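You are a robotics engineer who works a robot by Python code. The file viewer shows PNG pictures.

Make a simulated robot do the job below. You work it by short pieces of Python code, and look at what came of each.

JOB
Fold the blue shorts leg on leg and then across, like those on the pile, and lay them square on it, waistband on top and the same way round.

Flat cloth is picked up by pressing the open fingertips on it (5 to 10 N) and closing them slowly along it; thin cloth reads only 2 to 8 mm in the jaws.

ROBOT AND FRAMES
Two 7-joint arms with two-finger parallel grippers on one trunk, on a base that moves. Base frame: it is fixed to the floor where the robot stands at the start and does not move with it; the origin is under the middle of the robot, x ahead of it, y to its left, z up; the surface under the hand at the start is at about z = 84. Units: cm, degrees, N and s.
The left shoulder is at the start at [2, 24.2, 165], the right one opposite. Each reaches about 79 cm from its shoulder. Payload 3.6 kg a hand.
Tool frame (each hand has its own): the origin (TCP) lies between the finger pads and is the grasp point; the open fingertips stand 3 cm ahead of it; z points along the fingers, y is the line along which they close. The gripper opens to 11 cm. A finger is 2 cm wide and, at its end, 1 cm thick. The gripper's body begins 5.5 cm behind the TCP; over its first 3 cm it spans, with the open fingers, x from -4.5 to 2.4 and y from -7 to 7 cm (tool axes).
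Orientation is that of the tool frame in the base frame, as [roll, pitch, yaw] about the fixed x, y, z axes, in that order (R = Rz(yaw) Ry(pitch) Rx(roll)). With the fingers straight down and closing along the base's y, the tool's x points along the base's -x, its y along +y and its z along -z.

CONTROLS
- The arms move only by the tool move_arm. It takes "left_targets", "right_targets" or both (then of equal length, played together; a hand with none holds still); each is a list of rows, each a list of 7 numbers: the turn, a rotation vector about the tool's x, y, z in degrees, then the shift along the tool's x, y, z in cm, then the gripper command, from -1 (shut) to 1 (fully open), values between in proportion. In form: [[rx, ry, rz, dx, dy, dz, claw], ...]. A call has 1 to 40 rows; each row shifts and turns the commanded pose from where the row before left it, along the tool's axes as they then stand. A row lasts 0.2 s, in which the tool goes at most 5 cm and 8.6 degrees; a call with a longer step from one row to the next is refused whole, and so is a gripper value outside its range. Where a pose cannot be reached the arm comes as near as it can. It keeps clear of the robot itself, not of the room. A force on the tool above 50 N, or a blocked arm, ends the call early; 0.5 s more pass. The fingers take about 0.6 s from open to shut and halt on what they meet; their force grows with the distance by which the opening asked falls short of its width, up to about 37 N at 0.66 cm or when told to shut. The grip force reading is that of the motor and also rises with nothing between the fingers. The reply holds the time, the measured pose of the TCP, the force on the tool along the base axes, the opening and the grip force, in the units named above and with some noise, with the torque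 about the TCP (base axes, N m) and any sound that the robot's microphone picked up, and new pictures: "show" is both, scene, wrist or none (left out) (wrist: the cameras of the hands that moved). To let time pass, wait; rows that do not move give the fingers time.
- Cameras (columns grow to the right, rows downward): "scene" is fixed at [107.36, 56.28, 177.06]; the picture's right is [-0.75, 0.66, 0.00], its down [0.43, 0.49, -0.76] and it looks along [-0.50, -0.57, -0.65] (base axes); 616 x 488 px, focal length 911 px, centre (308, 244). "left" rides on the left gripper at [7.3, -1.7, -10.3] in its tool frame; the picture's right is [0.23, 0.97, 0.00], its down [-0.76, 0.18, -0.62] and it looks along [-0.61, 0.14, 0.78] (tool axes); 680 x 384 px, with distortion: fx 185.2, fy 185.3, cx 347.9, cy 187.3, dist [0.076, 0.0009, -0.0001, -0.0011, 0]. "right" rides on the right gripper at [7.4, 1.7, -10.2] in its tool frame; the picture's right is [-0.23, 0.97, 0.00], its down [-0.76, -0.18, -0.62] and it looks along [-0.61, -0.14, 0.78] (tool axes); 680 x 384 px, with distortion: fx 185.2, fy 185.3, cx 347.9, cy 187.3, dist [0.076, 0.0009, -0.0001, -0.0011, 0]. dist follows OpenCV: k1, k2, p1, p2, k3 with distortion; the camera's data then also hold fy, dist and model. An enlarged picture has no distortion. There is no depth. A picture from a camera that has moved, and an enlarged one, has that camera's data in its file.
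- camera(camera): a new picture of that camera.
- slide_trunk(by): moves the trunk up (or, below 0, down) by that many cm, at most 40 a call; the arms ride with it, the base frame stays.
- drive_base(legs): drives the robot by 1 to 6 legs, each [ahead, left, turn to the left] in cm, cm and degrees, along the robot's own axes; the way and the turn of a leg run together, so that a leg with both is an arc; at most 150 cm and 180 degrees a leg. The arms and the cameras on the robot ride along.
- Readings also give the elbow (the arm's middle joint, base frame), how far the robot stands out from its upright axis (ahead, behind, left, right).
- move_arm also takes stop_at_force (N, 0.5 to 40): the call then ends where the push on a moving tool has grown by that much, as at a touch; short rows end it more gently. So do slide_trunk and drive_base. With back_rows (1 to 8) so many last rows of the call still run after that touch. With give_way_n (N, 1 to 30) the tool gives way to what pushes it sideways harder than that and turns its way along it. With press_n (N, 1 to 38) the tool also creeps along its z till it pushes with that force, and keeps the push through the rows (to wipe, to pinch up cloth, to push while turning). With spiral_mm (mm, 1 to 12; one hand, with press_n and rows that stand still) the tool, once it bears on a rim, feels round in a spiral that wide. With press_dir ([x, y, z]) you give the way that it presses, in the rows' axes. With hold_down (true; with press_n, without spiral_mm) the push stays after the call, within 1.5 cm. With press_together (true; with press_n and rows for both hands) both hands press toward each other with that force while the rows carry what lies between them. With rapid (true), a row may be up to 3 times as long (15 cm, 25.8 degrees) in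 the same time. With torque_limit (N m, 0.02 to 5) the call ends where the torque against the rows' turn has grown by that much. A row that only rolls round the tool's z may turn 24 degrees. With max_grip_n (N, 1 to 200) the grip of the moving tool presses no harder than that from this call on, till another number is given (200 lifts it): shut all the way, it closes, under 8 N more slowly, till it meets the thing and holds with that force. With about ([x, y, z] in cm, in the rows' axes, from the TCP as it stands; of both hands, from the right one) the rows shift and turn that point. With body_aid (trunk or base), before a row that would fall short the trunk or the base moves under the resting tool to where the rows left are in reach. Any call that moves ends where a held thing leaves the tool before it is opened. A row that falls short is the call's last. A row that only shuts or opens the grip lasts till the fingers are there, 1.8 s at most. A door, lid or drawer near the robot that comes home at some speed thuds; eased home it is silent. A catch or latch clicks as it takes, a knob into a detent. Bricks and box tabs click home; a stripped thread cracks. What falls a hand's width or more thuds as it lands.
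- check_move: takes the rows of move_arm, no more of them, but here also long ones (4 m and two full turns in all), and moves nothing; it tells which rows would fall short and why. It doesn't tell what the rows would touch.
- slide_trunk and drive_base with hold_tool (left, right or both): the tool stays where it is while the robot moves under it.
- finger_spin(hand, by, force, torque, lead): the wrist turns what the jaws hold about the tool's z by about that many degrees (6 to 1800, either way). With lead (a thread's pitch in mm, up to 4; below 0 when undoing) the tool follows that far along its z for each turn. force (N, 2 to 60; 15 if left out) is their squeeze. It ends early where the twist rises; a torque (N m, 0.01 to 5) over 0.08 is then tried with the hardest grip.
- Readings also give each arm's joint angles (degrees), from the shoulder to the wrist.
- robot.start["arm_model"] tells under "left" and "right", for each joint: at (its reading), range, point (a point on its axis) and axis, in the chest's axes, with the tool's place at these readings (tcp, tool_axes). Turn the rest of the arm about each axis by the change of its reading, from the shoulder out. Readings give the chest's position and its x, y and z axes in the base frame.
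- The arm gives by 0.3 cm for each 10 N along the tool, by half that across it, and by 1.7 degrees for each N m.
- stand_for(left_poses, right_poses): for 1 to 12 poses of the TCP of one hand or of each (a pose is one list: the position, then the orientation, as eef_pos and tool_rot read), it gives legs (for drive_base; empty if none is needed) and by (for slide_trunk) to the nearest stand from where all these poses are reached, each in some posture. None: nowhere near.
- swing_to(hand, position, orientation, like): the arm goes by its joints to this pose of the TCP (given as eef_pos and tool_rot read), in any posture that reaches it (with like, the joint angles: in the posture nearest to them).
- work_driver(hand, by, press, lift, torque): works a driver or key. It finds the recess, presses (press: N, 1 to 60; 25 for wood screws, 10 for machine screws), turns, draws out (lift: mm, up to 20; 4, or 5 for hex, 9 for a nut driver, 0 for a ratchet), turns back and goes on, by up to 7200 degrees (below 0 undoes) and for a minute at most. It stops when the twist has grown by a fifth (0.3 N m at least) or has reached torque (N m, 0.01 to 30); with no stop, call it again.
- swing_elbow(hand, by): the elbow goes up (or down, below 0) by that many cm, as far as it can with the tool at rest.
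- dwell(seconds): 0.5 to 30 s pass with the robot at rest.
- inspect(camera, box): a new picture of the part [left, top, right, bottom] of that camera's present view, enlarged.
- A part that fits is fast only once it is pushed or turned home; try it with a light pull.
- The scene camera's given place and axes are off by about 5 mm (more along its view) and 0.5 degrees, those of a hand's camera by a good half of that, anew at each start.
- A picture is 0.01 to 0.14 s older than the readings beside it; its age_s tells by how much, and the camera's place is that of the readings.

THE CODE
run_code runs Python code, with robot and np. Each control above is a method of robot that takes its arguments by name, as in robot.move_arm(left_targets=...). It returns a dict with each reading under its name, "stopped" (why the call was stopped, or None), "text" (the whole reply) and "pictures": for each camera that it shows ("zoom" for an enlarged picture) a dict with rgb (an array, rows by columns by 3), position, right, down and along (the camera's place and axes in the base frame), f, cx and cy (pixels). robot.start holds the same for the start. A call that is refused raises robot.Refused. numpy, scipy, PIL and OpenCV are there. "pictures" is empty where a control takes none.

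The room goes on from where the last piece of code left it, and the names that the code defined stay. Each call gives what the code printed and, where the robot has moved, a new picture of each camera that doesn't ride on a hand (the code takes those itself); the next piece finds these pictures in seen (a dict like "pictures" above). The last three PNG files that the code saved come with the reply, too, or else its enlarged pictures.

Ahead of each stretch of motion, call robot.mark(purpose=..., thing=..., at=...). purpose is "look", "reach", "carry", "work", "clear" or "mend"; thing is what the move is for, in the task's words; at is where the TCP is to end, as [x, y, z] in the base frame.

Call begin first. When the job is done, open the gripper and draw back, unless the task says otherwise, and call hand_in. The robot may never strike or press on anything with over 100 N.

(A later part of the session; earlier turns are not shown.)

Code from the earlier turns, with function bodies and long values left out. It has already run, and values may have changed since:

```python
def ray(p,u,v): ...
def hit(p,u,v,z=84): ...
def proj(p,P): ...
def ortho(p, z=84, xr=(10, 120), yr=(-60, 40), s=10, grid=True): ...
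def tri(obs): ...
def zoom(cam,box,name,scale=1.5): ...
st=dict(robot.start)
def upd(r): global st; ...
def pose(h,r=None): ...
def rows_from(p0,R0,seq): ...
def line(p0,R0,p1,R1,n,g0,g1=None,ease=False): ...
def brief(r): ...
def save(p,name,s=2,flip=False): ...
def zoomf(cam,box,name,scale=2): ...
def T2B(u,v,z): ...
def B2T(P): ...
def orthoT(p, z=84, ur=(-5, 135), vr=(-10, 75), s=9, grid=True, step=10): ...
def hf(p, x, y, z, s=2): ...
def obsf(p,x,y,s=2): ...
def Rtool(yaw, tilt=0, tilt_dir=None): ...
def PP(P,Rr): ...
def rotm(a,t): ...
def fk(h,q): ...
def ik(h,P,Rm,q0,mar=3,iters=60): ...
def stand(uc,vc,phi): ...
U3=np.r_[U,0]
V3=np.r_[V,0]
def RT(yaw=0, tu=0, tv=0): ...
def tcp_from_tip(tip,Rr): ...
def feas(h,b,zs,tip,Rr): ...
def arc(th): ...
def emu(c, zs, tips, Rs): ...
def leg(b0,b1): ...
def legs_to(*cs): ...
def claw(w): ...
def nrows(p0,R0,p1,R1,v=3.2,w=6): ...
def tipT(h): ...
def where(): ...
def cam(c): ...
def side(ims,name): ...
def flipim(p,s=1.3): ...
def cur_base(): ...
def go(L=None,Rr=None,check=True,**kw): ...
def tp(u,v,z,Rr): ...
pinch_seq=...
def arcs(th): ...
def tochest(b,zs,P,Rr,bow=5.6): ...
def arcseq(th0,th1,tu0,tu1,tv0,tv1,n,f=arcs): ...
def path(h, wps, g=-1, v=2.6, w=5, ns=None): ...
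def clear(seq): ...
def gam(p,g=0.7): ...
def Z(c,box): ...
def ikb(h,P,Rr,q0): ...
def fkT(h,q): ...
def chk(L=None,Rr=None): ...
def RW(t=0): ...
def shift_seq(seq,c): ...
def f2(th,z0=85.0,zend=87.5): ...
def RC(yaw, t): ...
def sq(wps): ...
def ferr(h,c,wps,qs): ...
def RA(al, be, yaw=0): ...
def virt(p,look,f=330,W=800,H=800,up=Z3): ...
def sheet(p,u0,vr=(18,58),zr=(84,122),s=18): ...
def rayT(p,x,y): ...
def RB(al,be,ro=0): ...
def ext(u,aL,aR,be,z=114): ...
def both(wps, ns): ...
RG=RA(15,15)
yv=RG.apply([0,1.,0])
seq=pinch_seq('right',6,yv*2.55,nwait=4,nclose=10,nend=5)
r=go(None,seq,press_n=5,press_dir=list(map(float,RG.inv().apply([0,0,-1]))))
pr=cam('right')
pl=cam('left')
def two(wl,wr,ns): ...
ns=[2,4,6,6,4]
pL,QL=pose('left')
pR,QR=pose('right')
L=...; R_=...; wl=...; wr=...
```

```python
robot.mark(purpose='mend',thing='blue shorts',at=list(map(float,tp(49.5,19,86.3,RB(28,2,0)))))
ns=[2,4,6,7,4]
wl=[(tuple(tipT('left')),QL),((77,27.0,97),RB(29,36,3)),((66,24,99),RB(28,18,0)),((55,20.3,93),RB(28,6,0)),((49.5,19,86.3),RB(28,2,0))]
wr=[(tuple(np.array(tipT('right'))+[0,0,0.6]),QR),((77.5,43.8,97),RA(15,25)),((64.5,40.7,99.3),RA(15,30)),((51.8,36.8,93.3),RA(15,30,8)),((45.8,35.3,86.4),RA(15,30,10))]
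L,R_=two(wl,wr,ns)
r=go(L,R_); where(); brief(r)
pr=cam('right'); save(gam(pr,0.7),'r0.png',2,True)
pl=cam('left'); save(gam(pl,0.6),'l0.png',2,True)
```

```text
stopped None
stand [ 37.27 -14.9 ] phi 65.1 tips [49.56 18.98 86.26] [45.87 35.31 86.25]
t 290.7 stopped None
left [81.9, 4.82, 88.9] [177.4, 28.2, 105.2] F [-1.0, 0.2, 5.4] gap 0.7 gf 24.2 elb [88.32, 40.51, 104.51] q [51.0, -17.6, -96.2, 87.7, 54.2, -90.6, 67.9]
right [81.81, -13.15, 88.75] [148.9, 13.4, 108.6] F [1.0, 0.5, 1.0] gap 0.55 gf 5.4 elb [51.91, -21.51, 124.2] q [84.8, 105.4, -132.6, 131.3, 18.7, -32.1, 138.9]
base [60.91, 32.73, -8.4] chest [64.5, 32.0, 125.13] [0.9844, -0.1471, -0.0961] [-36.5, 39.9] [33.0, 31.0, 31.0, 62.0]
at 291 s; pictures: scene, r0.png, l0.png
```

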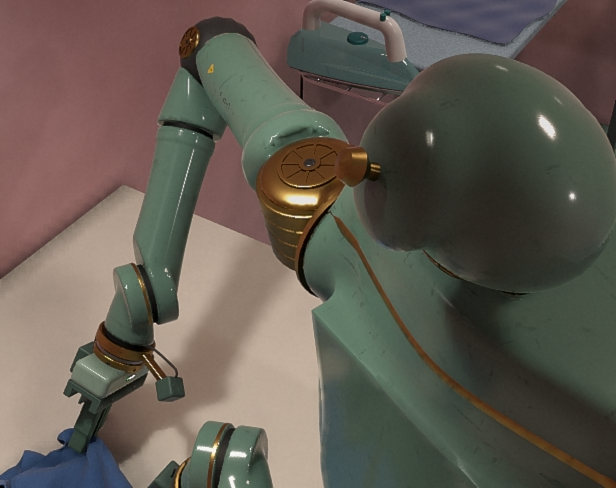

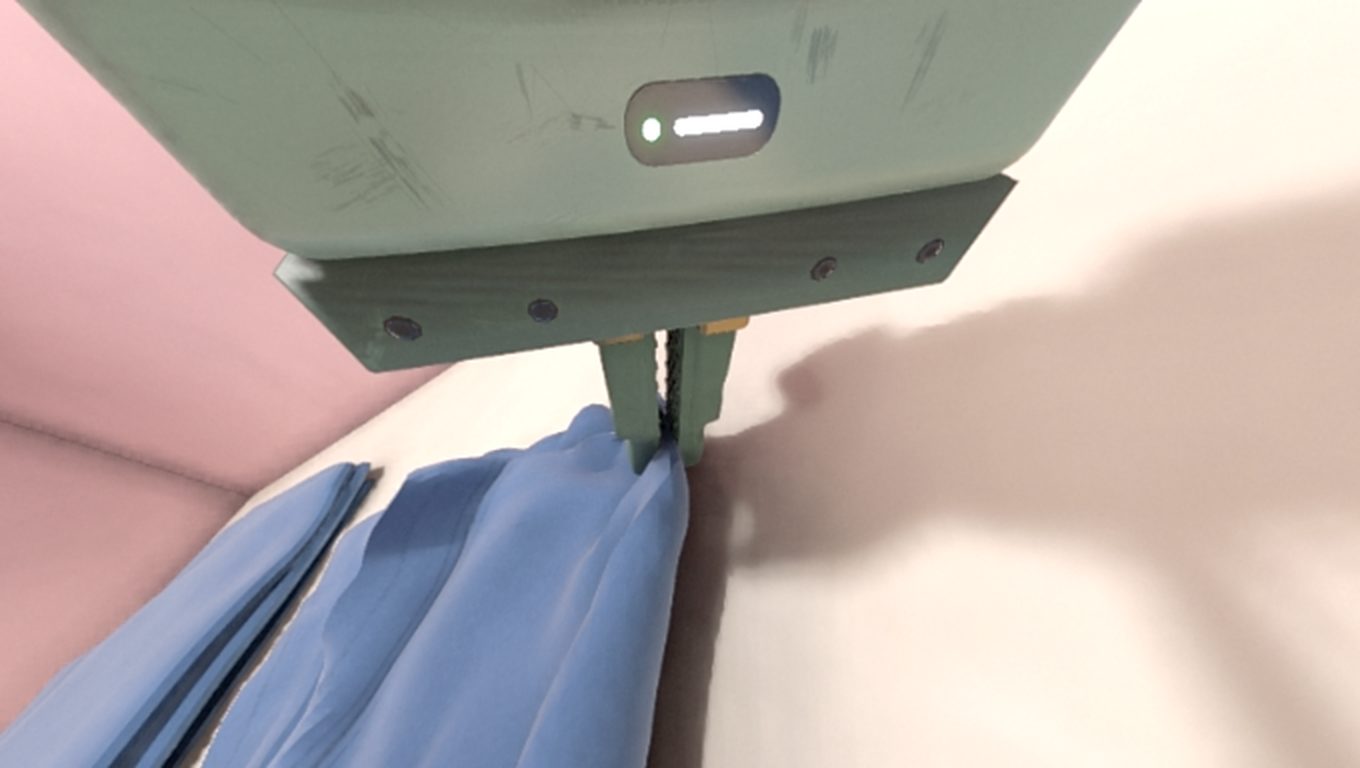

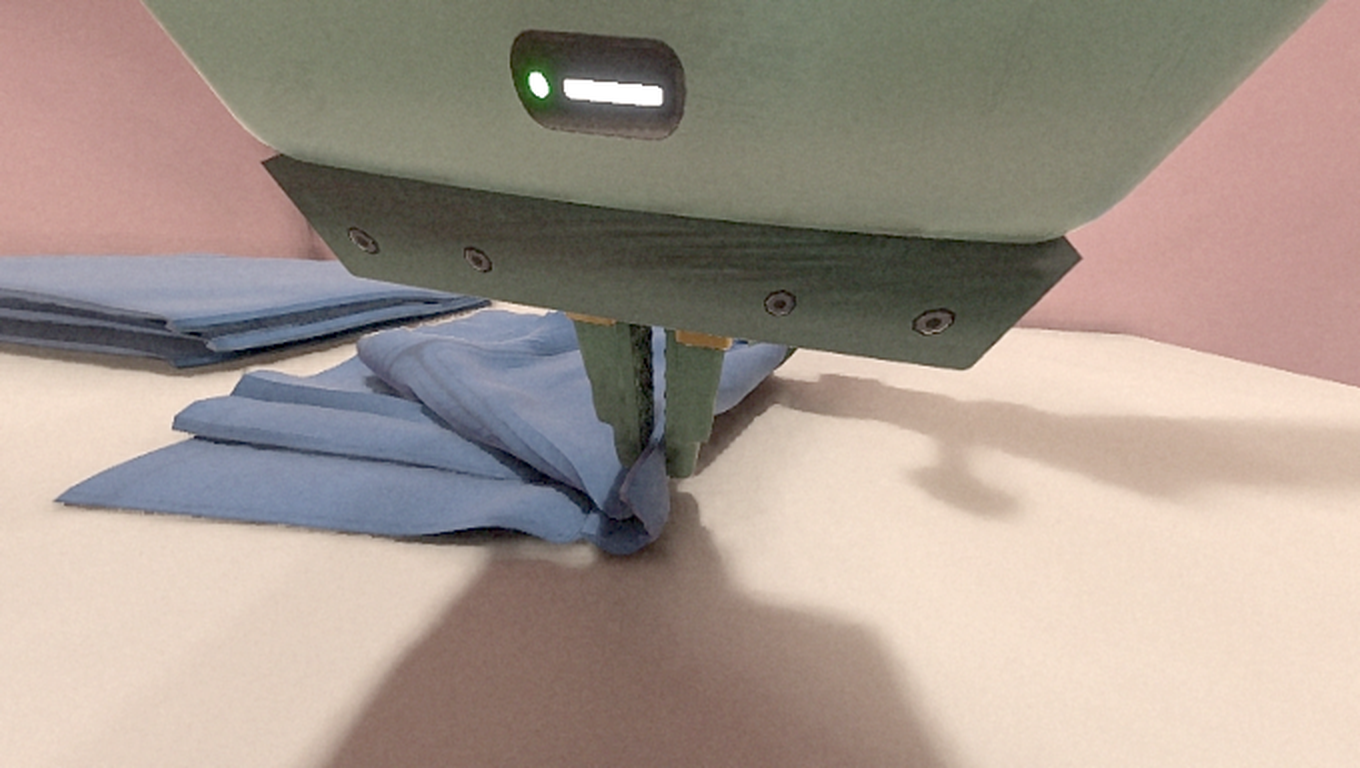

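```python
robot.mark(purpose='mend',thing='blue shorts',at=list(map(float,tp(62,33,102,RA(0,0)))))
p,Q=pose('right'); t0=np.array(tipT('right'))
d=Q.apply([0,0,1.]); dT=np.array([d@U3,d@V3,d[2]])
seq=path('right',[(tuple(t0+[-0.6,0,0.3]),Q,claw(2.8)),(tuple(t0-dT*5+[-0.6,0,0.3]),Q,claw(3.2)),((52,35,98),RA(8,15),claw(7)),((62,31,103),RA(0,0),1)],g=-1,ns=[3,3,4,5])
r=go(None,seq); where()
pr=cam('right')
zr=Z('right',[680-500,384-384,680-220,384-150]); save(gam(zr,0.8),'z0.png',2,True)
a=orthoT(gam(zr,0.8),85.5,(40,80),(8,48),s=26,step=5); a.save('o.png')
pl=cam('left'); save(gam(pl,0.6),'l0.png',2,True)
```

```text
stopped None
stand [ 37.25 -14.9 ] phi 65.1 tips [49.47 19.01 86.26] [ 62.02  30.92 102.98]
at 294 s; pictures: scene, z0.png, o.png, l0.png
```

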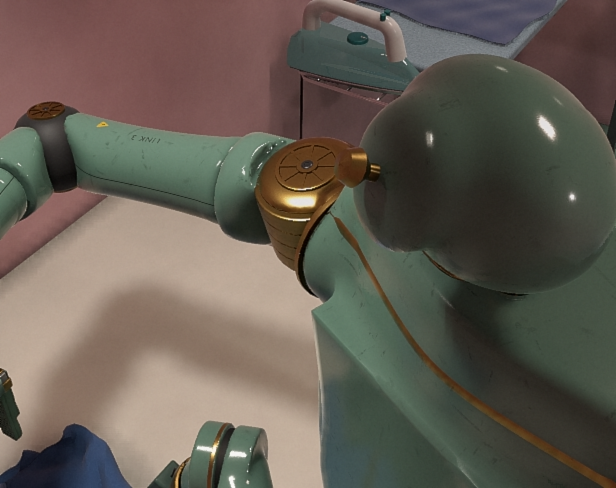

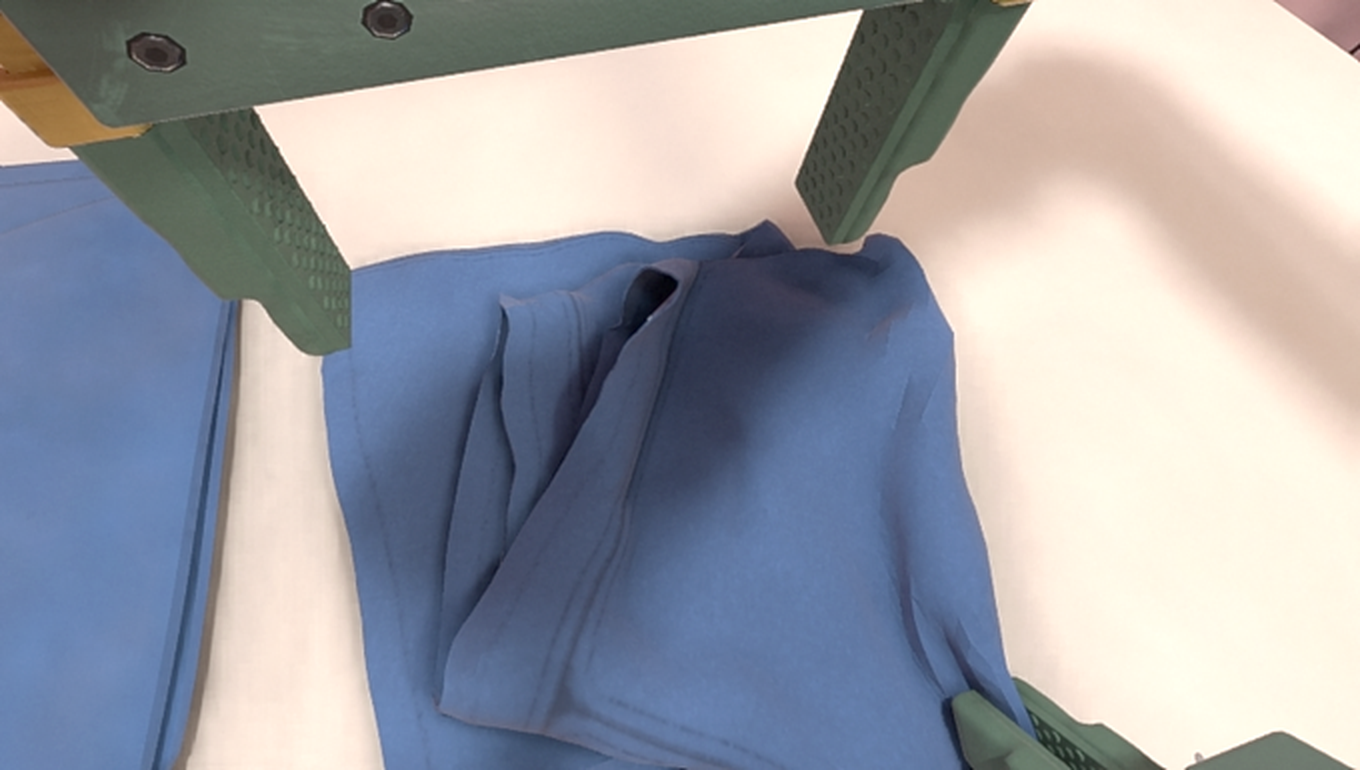

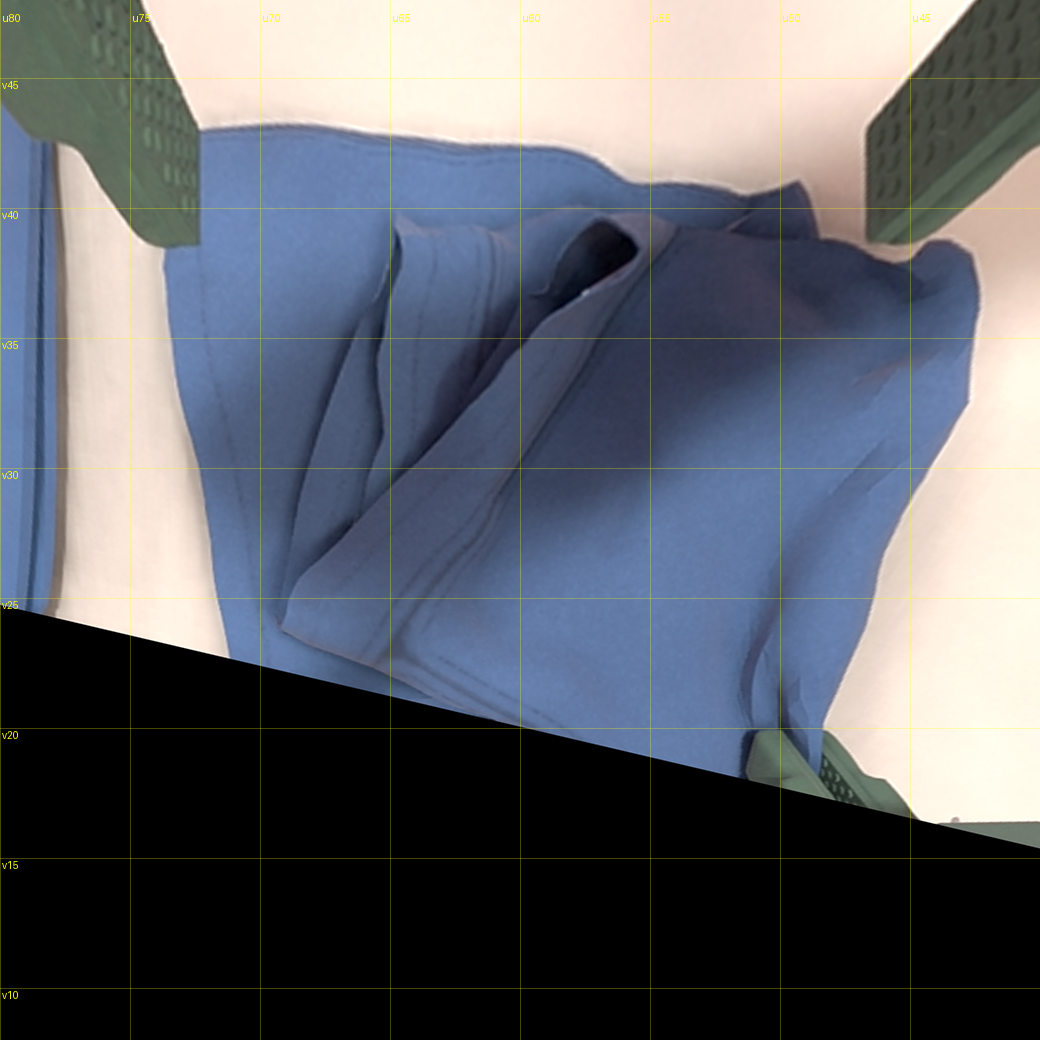

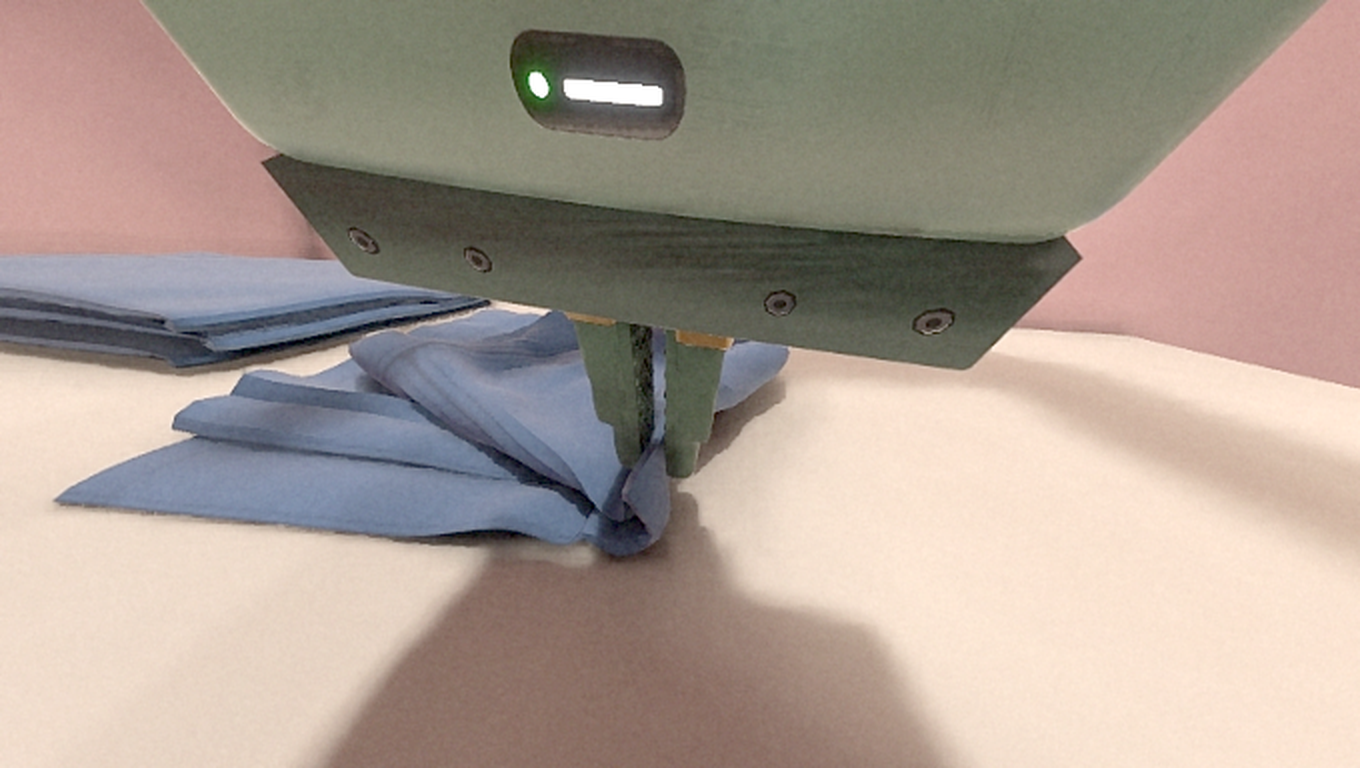

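```python
for pt in ((440,712),(455,645),(500,560),(503,300),(690,262)): print(pt,np.round(hf(zr,*pt,87),1),np.round(hf(zr,*pt,89),1))
P,e=tri([obsf(zr,440,712),obsf(pl,352,352)]); print('centre corner',B2T(P),e)
def RY(al,be,yaw): return RA(al,be,yaw)
q=RA(22,-5,-25).apply([0,1,0]); print('closing axis',q@U3,q@V3)
```

```text
(440, 712) [69.  23.8 87. ] [68.6 23.8 89. ]
(455, 645) [68.3 25.6 87. ] [68.  25.4 89. ]
(500, 560) [66.3 27.8 87. ] [66.1 27.5 89. ]
(503, 300) [64.7 38.7 87. ] [64.6 37.7 89. ]
(690, 262) [54.9 38.7 87. ] [55.5 37.7 89. ]
centre corner [69.   23.88 86.47] [0.07, 0.07]
closing axis 0.9028590122851736 0.42101007166283433
at 294 s; pictures: none, as the robot has not moved
```

```python
RW=RA(22,-6,-20)
robot.mark(purpose='mend',thing='blue shorts',at=list(map(float,tp(67.1,26.3,86.2,RW))))
p,Q=pose('left'); t0=np.array(tipT('left'))
d=Q.apply([0,0,1.]); dT=np.array([d@U3,d@V3,d[2]])
ns=[3,3,5,3]
L=path('left',[(tuple(t0+[-0.6,0,0.3]),Q,claw(2.8)),(tuple(t0-dT*5.5+[-0.6,0,0.3]),Q,claw(3.2)),((63,23,94),RA(24,-3,-14),claw(5.6)),((67.1,26.3,90.5),RW,claw(5.6))],g=-1,ns=ns)
R_=path('right',[((58,39,103),RA(-32,0),1)],g=1,ns=[10]); R_+=[R_[-1]]*4
print(clear(L))
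r=go(L,R_); where()
zr=Z('right',[680-520,384-384,680-200,384-170]); save(gam(zr,0.8),'z0.png',2,True)
zl=Z('left',[680-460,384-330,680-200,384-160]); save(gam(zl,0.7),'z1.png',2,True)
a=orthoT(gam(zr,0.8),85.5,(40,80),(8,48),s=26,step=5); a.save('o.png')
```

```text
92.4
NOT MOVED: left hand would fall short: row 14 (row 14: joint 2 at its end (1 is at the shoulder); short by 1.0 cm and 1.0 degrees; the last pose is in reach with the trunk moved by -10.0 cm; with body_aid the robot looks for a place from which the rows are in reach)
stand [ 37.25 -14.9 ] phi 65.1 tips [49.47 19.01 86.26] [ 62.02  30.92 102.98]
at 294 s; pictures: scene, z0.png, z1.png, o.png
```

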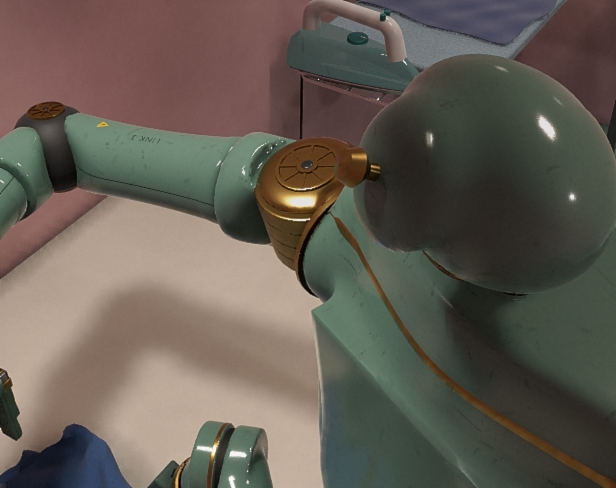

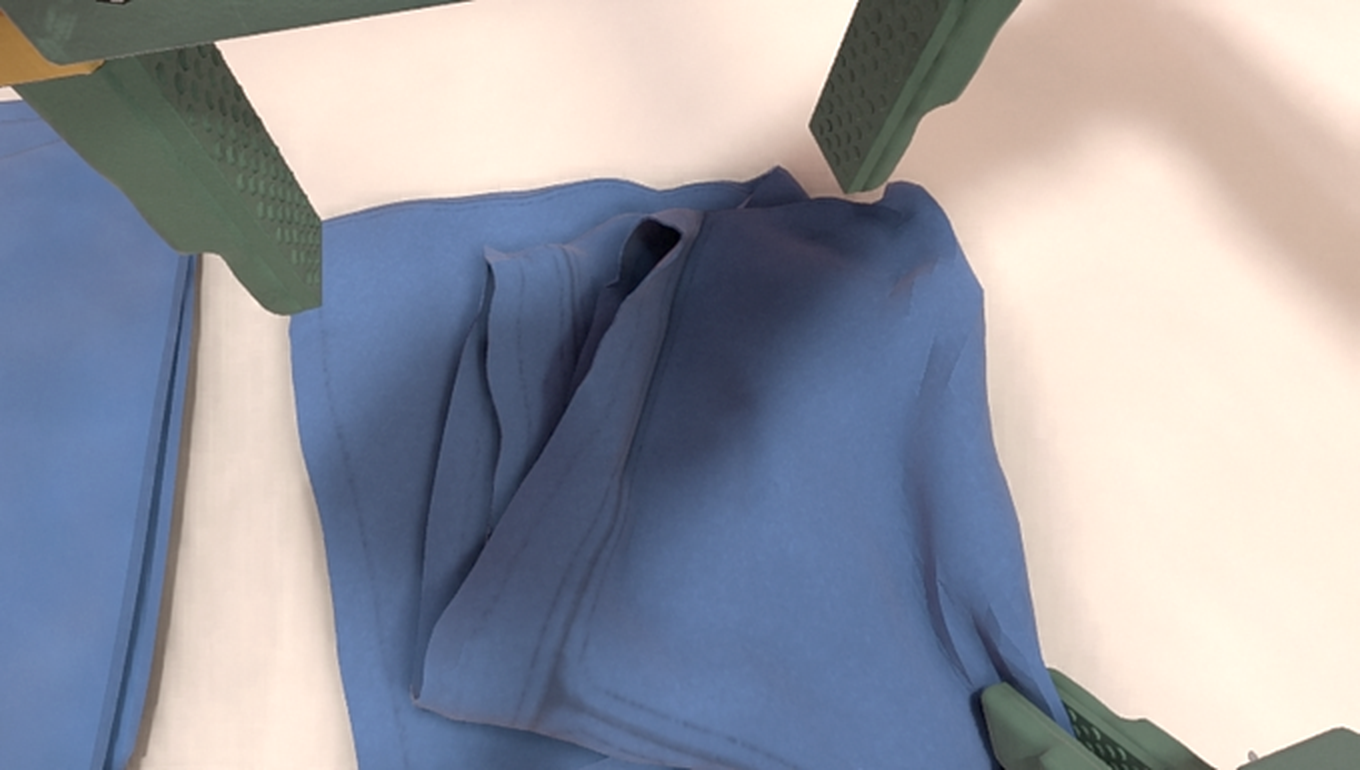

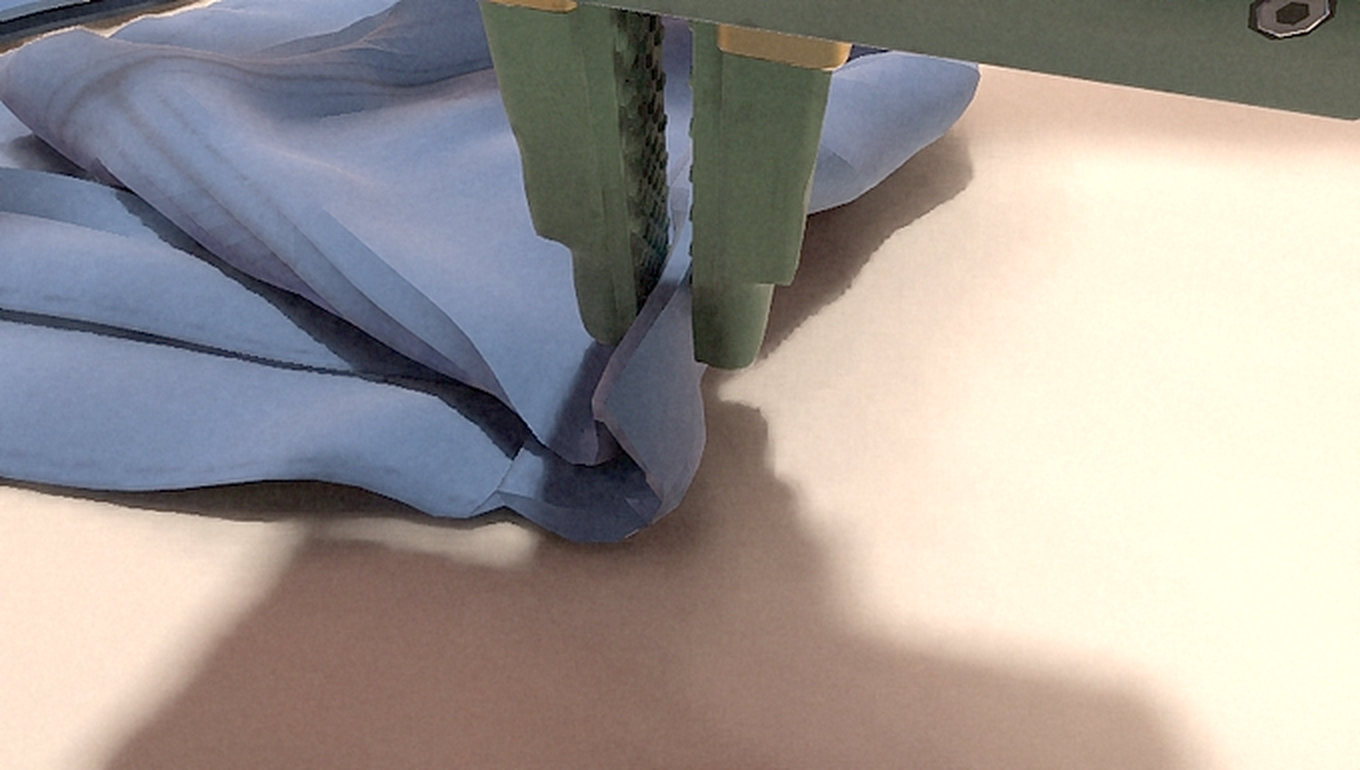

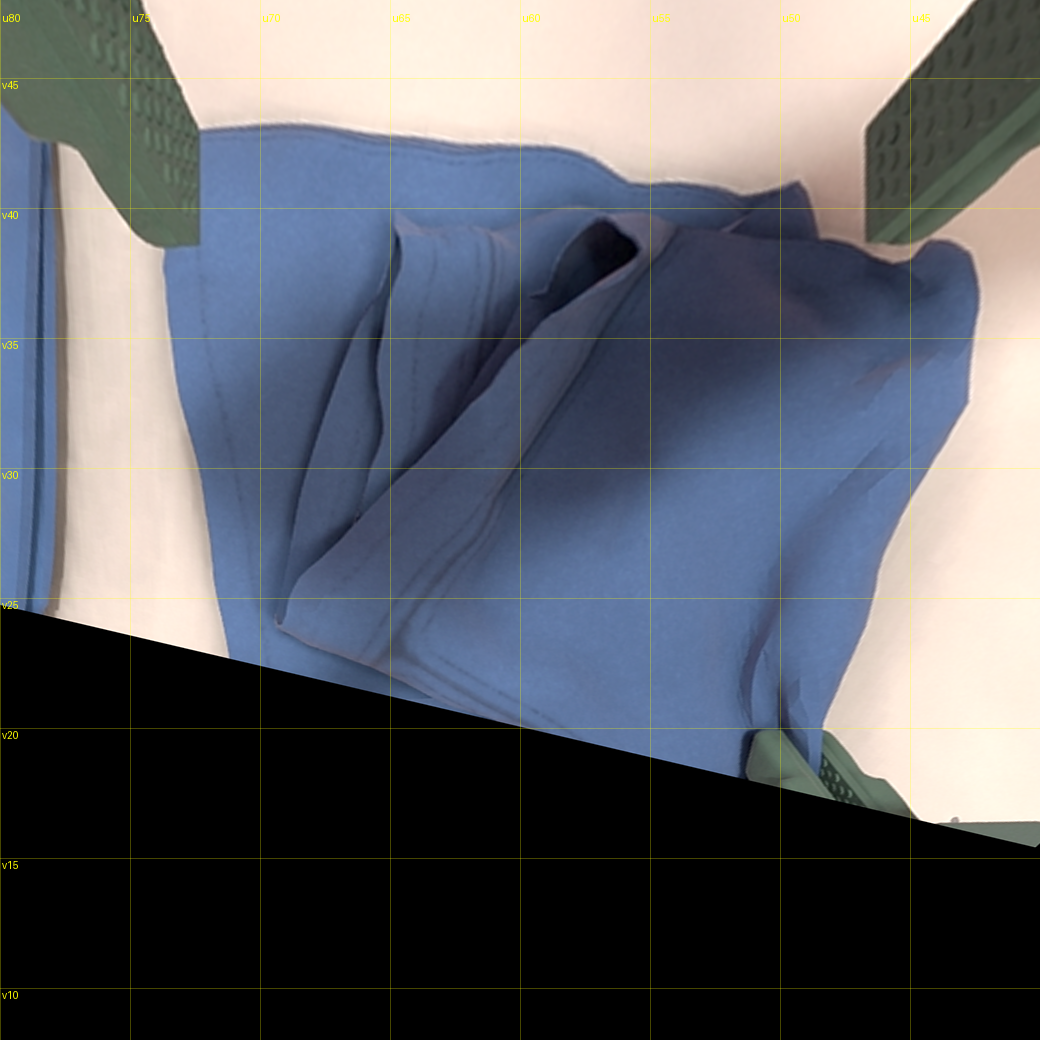

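```python
QSL=[st['left_joint angles'],[62,-2,-76,78,78,-79,32],[91,-10,-70,85,106,-107,61],[120,0,-60,70,130,-110,80]]
QSR=[st['right_joint angles'],[92,32,-122,76,110,-76,132],[133,52,-122,104,132,-107,144],[85,105,-132,131,18,-32,139]]
WL=[((67.1,26.3,85.5),RW),((58,20,105),RA(22,0)),((62,18,130),RA(25,10)),((50,18,118),RA(22,5)),((35,18,107),RA(22,0)),((50,18,100),RA(22,-15)),((59,18,87),RA(22,-25)),((39,18,85.3),RA(25,5))]
WR=[((58,39,103),RA(-30,0)),((58,36,95),RA(-15,0)),((62,34,130),RA(0,15)),((50,34,118),RA(0,5)),((35,34,107),RA(0,0)),((50,34,100),RA(0,-15)),((59,34,87),RA(0,-20)),((39,39,85.3),RA(10,6))]
for C in ((27,-16,45),(25,-16,50),(28,-16,40),(24,-16,42),(30,-16,48)):
    print(C,[float(e) for e in ferr('left',C,WL,QSL)],[float(e) for e in ferr('right',C,WR,QSR)])
```

```text
(27, -16, 45) [0.0, 0.0, 0.0, 0.0, 0.0, 0.0, 0.0, 0.0] [2.1, 0.0, 0.0, 0.0, 0.0, 0.0, 1.7, 0.0]
(25, -16, 50) [0.0, 0.0, 0.0, 0.0, 0.0, 0.0, 0.0, 0.0] [1.6, 0.0, 0.0, 0.0, 0.0, 0.0, 1.4, 0.0]
(28, -16, 40) [0.0, 0.0, 0.0, 0.0, 0.0, 0.0, 0.0, 0.0] [3.2, 0.0, 0.0, 0.0, 0.0, 0.0, 2.6, 0.0]
(24, -16, 42) [0.0, 0.0, 0.0, 0.0, 0.0, 0.0, 0.0, 0.0] [4.6, 1.0, 0.7, 0.0, 0.0, 0.0, 4.4, 0.0]
(30, -16, 48) [0.0, 0.0, 0.0, 0.0, 0.3, 0.0, 0.0, 0.0] [0.0, 0.0, 0.0, 0.0, 0.0, 0.0, 0.0, 0.0]
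at 294 s; pictures: none, as the robot has not moved
```

```python
robot.mark(purpose='mend',thing='blue shorts',at=list(map(float,tp(67.1,26.3,86.2,RW))))
lg=legs_to((29.5,-17.2,48)); print(lg)
r=upd(robot.drive_base(legs=lg,hold_tool='both')); print(r['stopped']); where()
p,Q=pose('left'); t0=np.array(tipT('left'))
d=Q.apply([0,0,1.]); dT=np.array([d@U3,d@V3,d[2]])
ns=[3,3,5,3]
L=path('left',[(tuple(t0+[-0.6,0,0.3]),Q,claw(2.8)),(tuple(t0-dT*5.5+[-0.6,0,0.3]),Q,claw(3.2)),((63,23,94),RA(24,-3,-14),claw(5.6)),((67.1,26.3,90.5),RW,claw(5.6))],g=-1,ns=ns)
R_=path('right',[((56,39,103),RA(-25,3),1)],g=1,ns=[10]); R_+=[R_[-1]]*4
r=go(L,R_); where()
zr=Z('right',[680-520,384-384,680-200,384-170]); save(gam(zr,0.8),'z0.png',2,True)
zl=Z('left',[680-460,384-330,680-200,384-160]); save(gam(zl,0.7),'z1.png',2,True)
a=orthoT(gam(zr,0.8),85.5,(40,80),(8,48),s=26,step=5); a.save('o.png')
```

```text
[[-7.757177131875786, -2.3624418413877266, -17.089065800286004]]
None
stand [ 29.56 -17.19] phi 48.1 tips [49.63 18.96 86.22] [ 62.08  30.97 102.93]
stopped None
stand [ 29.54 -17.18] phi 48.1 tips [67.07 26.32 90.49] [ 55.99  39.03 102.95]
at 300 s; pictures: scene, z0.png, z1.png, o.png
```

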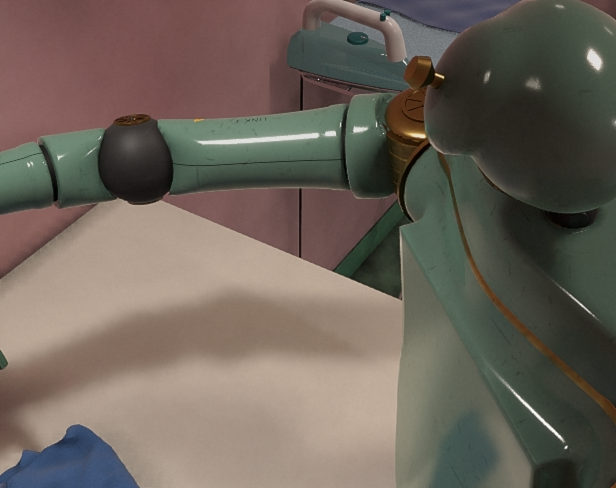

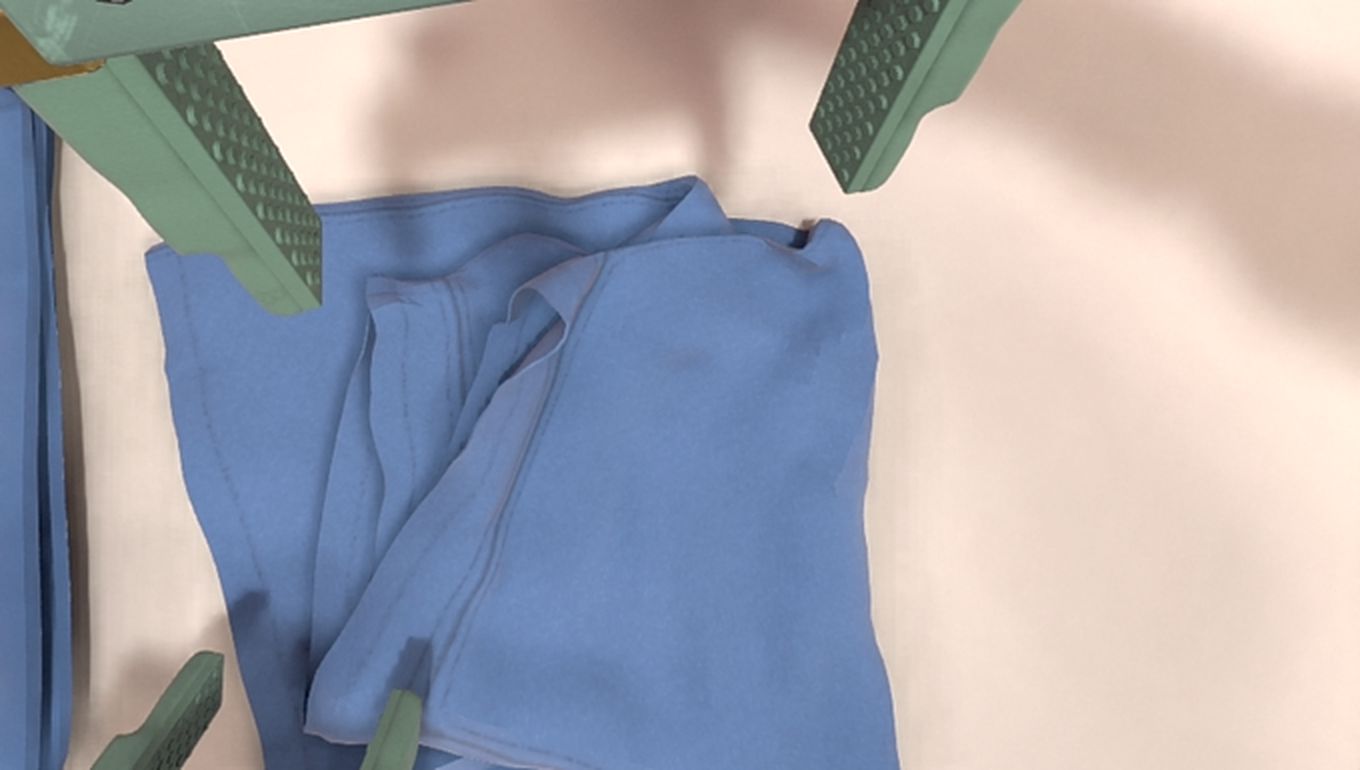

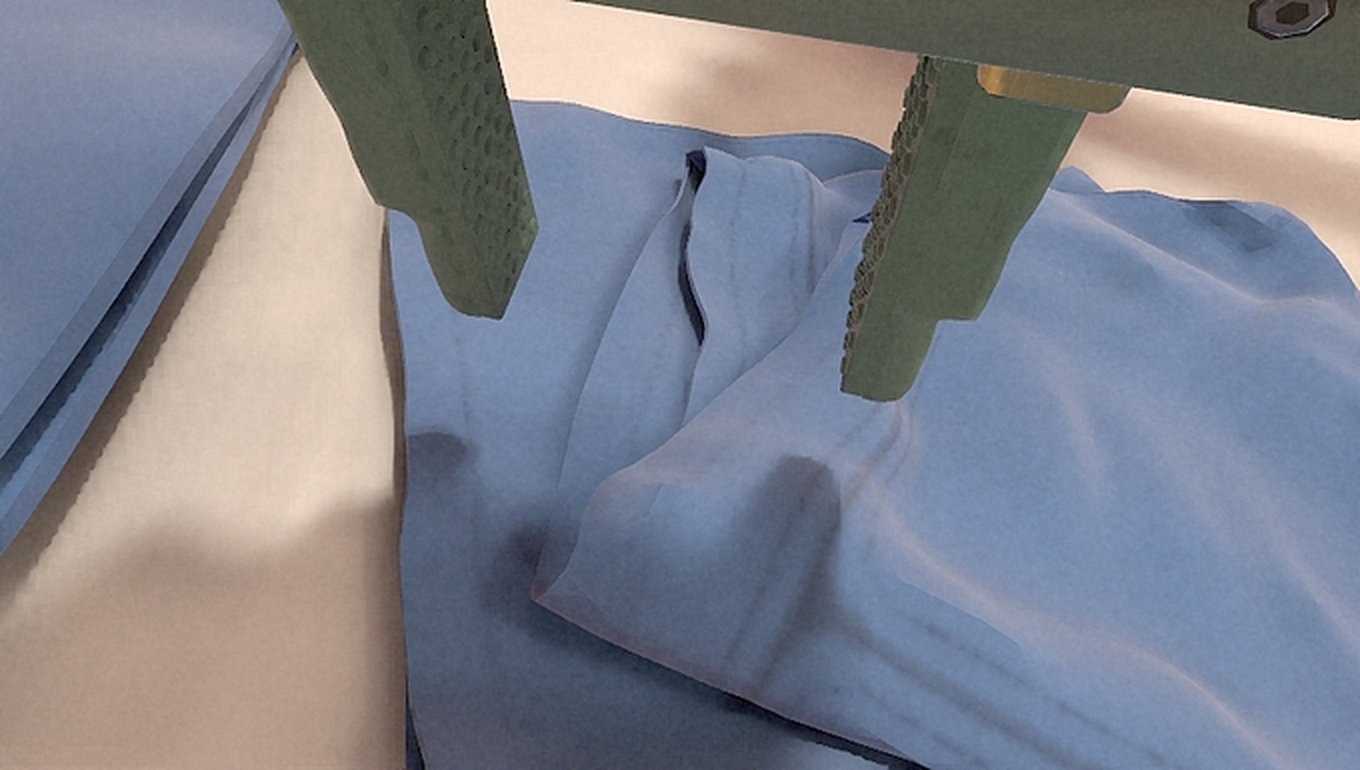

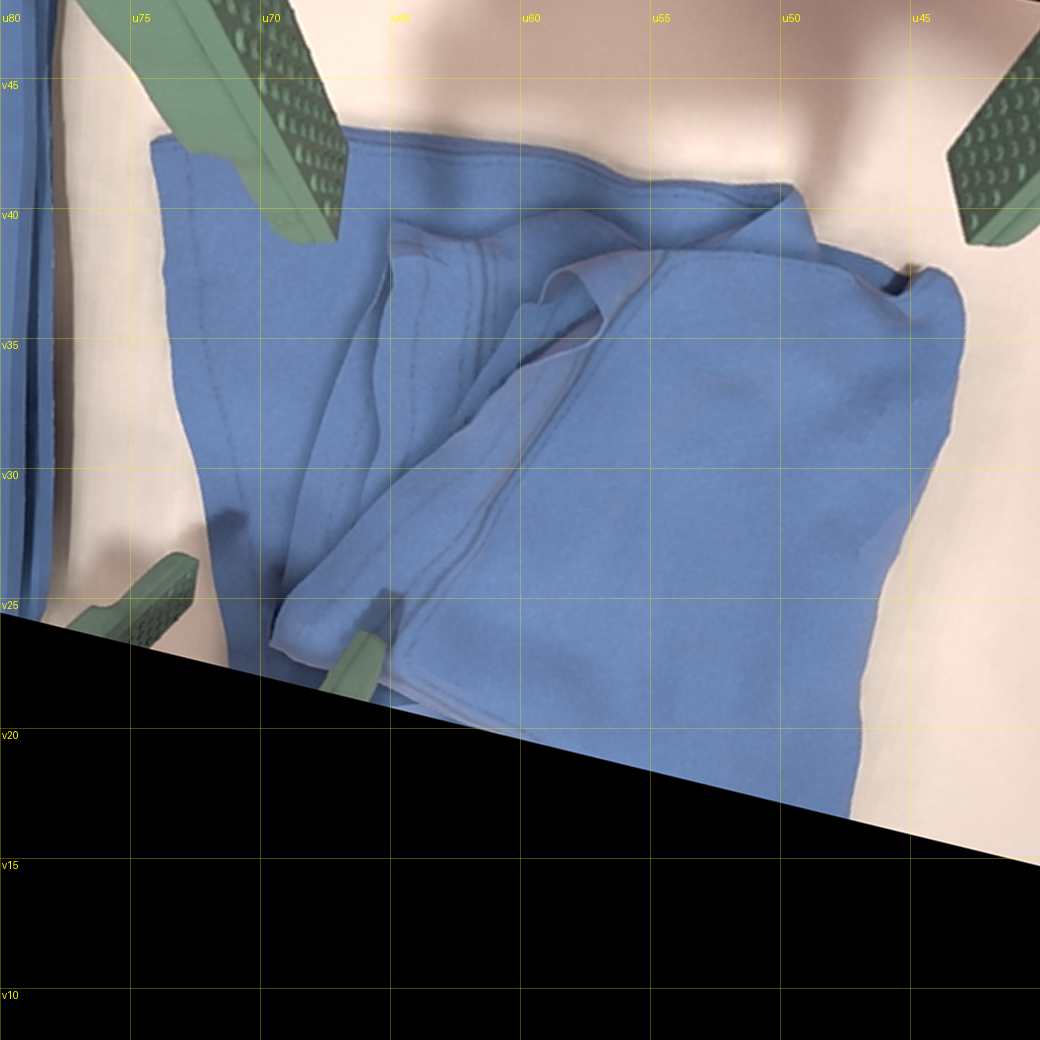

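```python
P,e=tri([obsf(zr,305,728),obsf(zl,533,597)]); print('corner',B2T(P),e)
P,e=tri([obsf(zr,368,283),obsf(zl,692,152)]); print('B far corner',B2T(P),e)
for pt in ((556,520),(575,420),(598,485)): print(np.round(hf(zl,*pt,85.6),1),np.round(hf(zl,*pt,87),1))
seq=path('left',[((67.0,26.3,86.0),RW,claw(5.6))],g=claw(5.6),v=1.2)
r=go(seq,None); where(); print(r['left_contact_force'])
zr=Z('right',[680-520,384-384,680-200,384-170]); save(gam(zr,0.8),'z0.png',2,True)
zl=Z('left',[680-460,384-330,680-200,384-160]); save(gam(zl,0.7),'z1.png',2,True)
```

```text
corner [69.31 23.67 86.23] [0.05, 0.05]
B far corner [64.6  39.2  86.17] [0.24, 0.24]
[68.8 25.6 85.6] [69.  24.6 87. ]
[68.4 28.1 85.6] [68.6 26.8 87. ]
[68.  26.4 85.6] [68.2 25.3 87. ]
stopped None
stand [ 29.55 -17.19] phi 48.1 tips [67.02 26.23 86.01] [ 56.01  39.   102.95]
[-1.1, 1.5, 0.3]
at 302 s; pictures: scene, z0.png, z1.png
```

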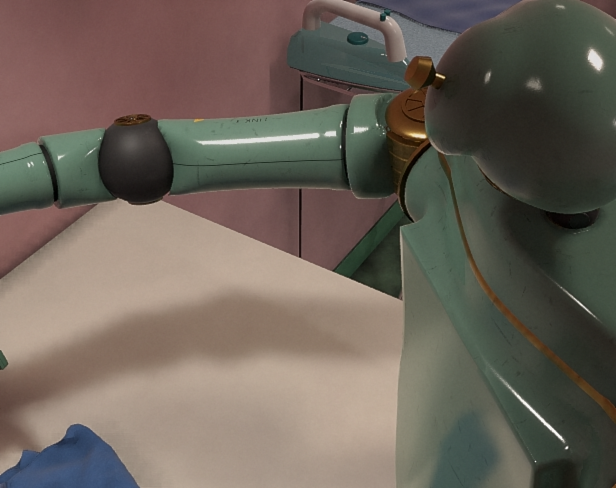

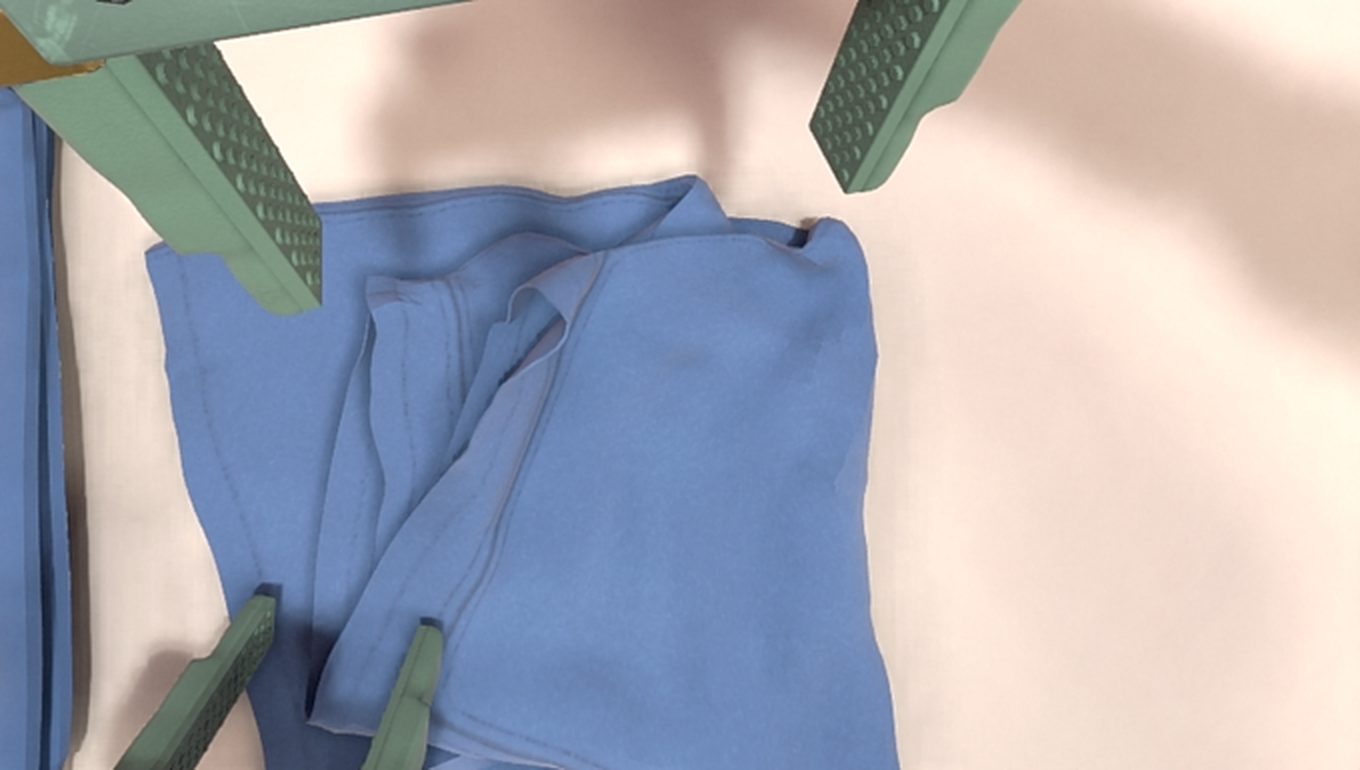

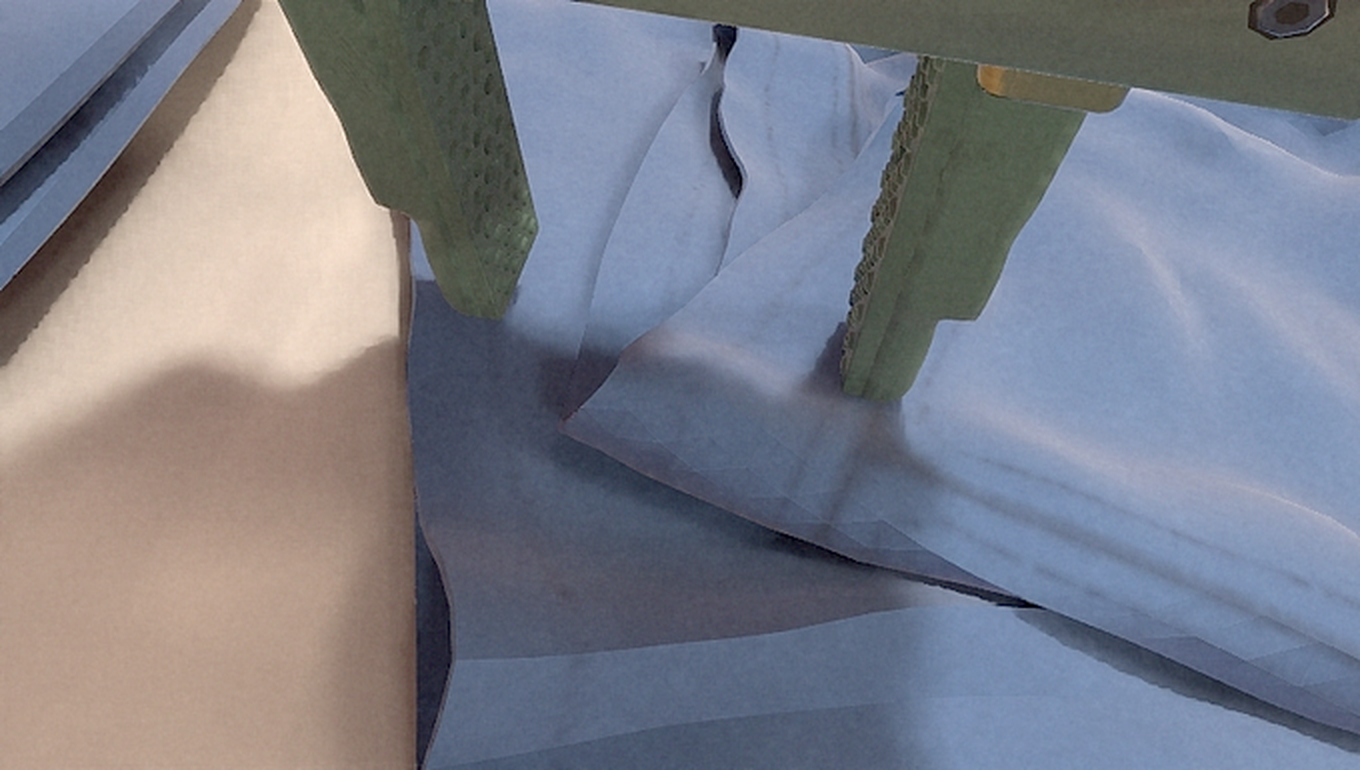

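```python
p,Q=pose('left'); yv=Q.apply([0,1.,0]); yh=yv*[1,1,0]; yh/=np.linalg.norm(yh)
p1=p+[0,0,-0.35]
seq=[(p1,Q,claw(5.6))]*2
for i in range(1,11): seq.append((p1-yh*2.45*i/10+np.array([0,0,-0.02*i]),Q,claw(5.6*(1-i/10))))
seq+=[seq[-1]]*4
r=go(seq,None); print(tipT('left'),r['left_contact_force'],r['left_finger_gap'],r['left_finger_force'])
seq=path('left',[((63.5,23.5,92),RA(22,-6,-14))],g=-1,v=1.6)
r=go(seq,None); print(tipT('left'),r['left_contact_force'],r['left_finger_gap'],r['left_finger_force'])
zr=Z('right',[680-520,384-384,680-200,384-170]); save(gam(zr,0.8),'z0.png',2,True)
pl=cam('left'); save(gam(pl,0.7),'l0.png',2,True)
```

```text
stopped None
[64.73 25.43 85.51] [-0.5, 0.7, 1.9] 0.33 4.5
stopped None
[63.45 23.51 91.88] [-0.8, 1.2, -0.2] 0.33 4.6
at 307 s; pictures: scene, z0.png, l0.png
```

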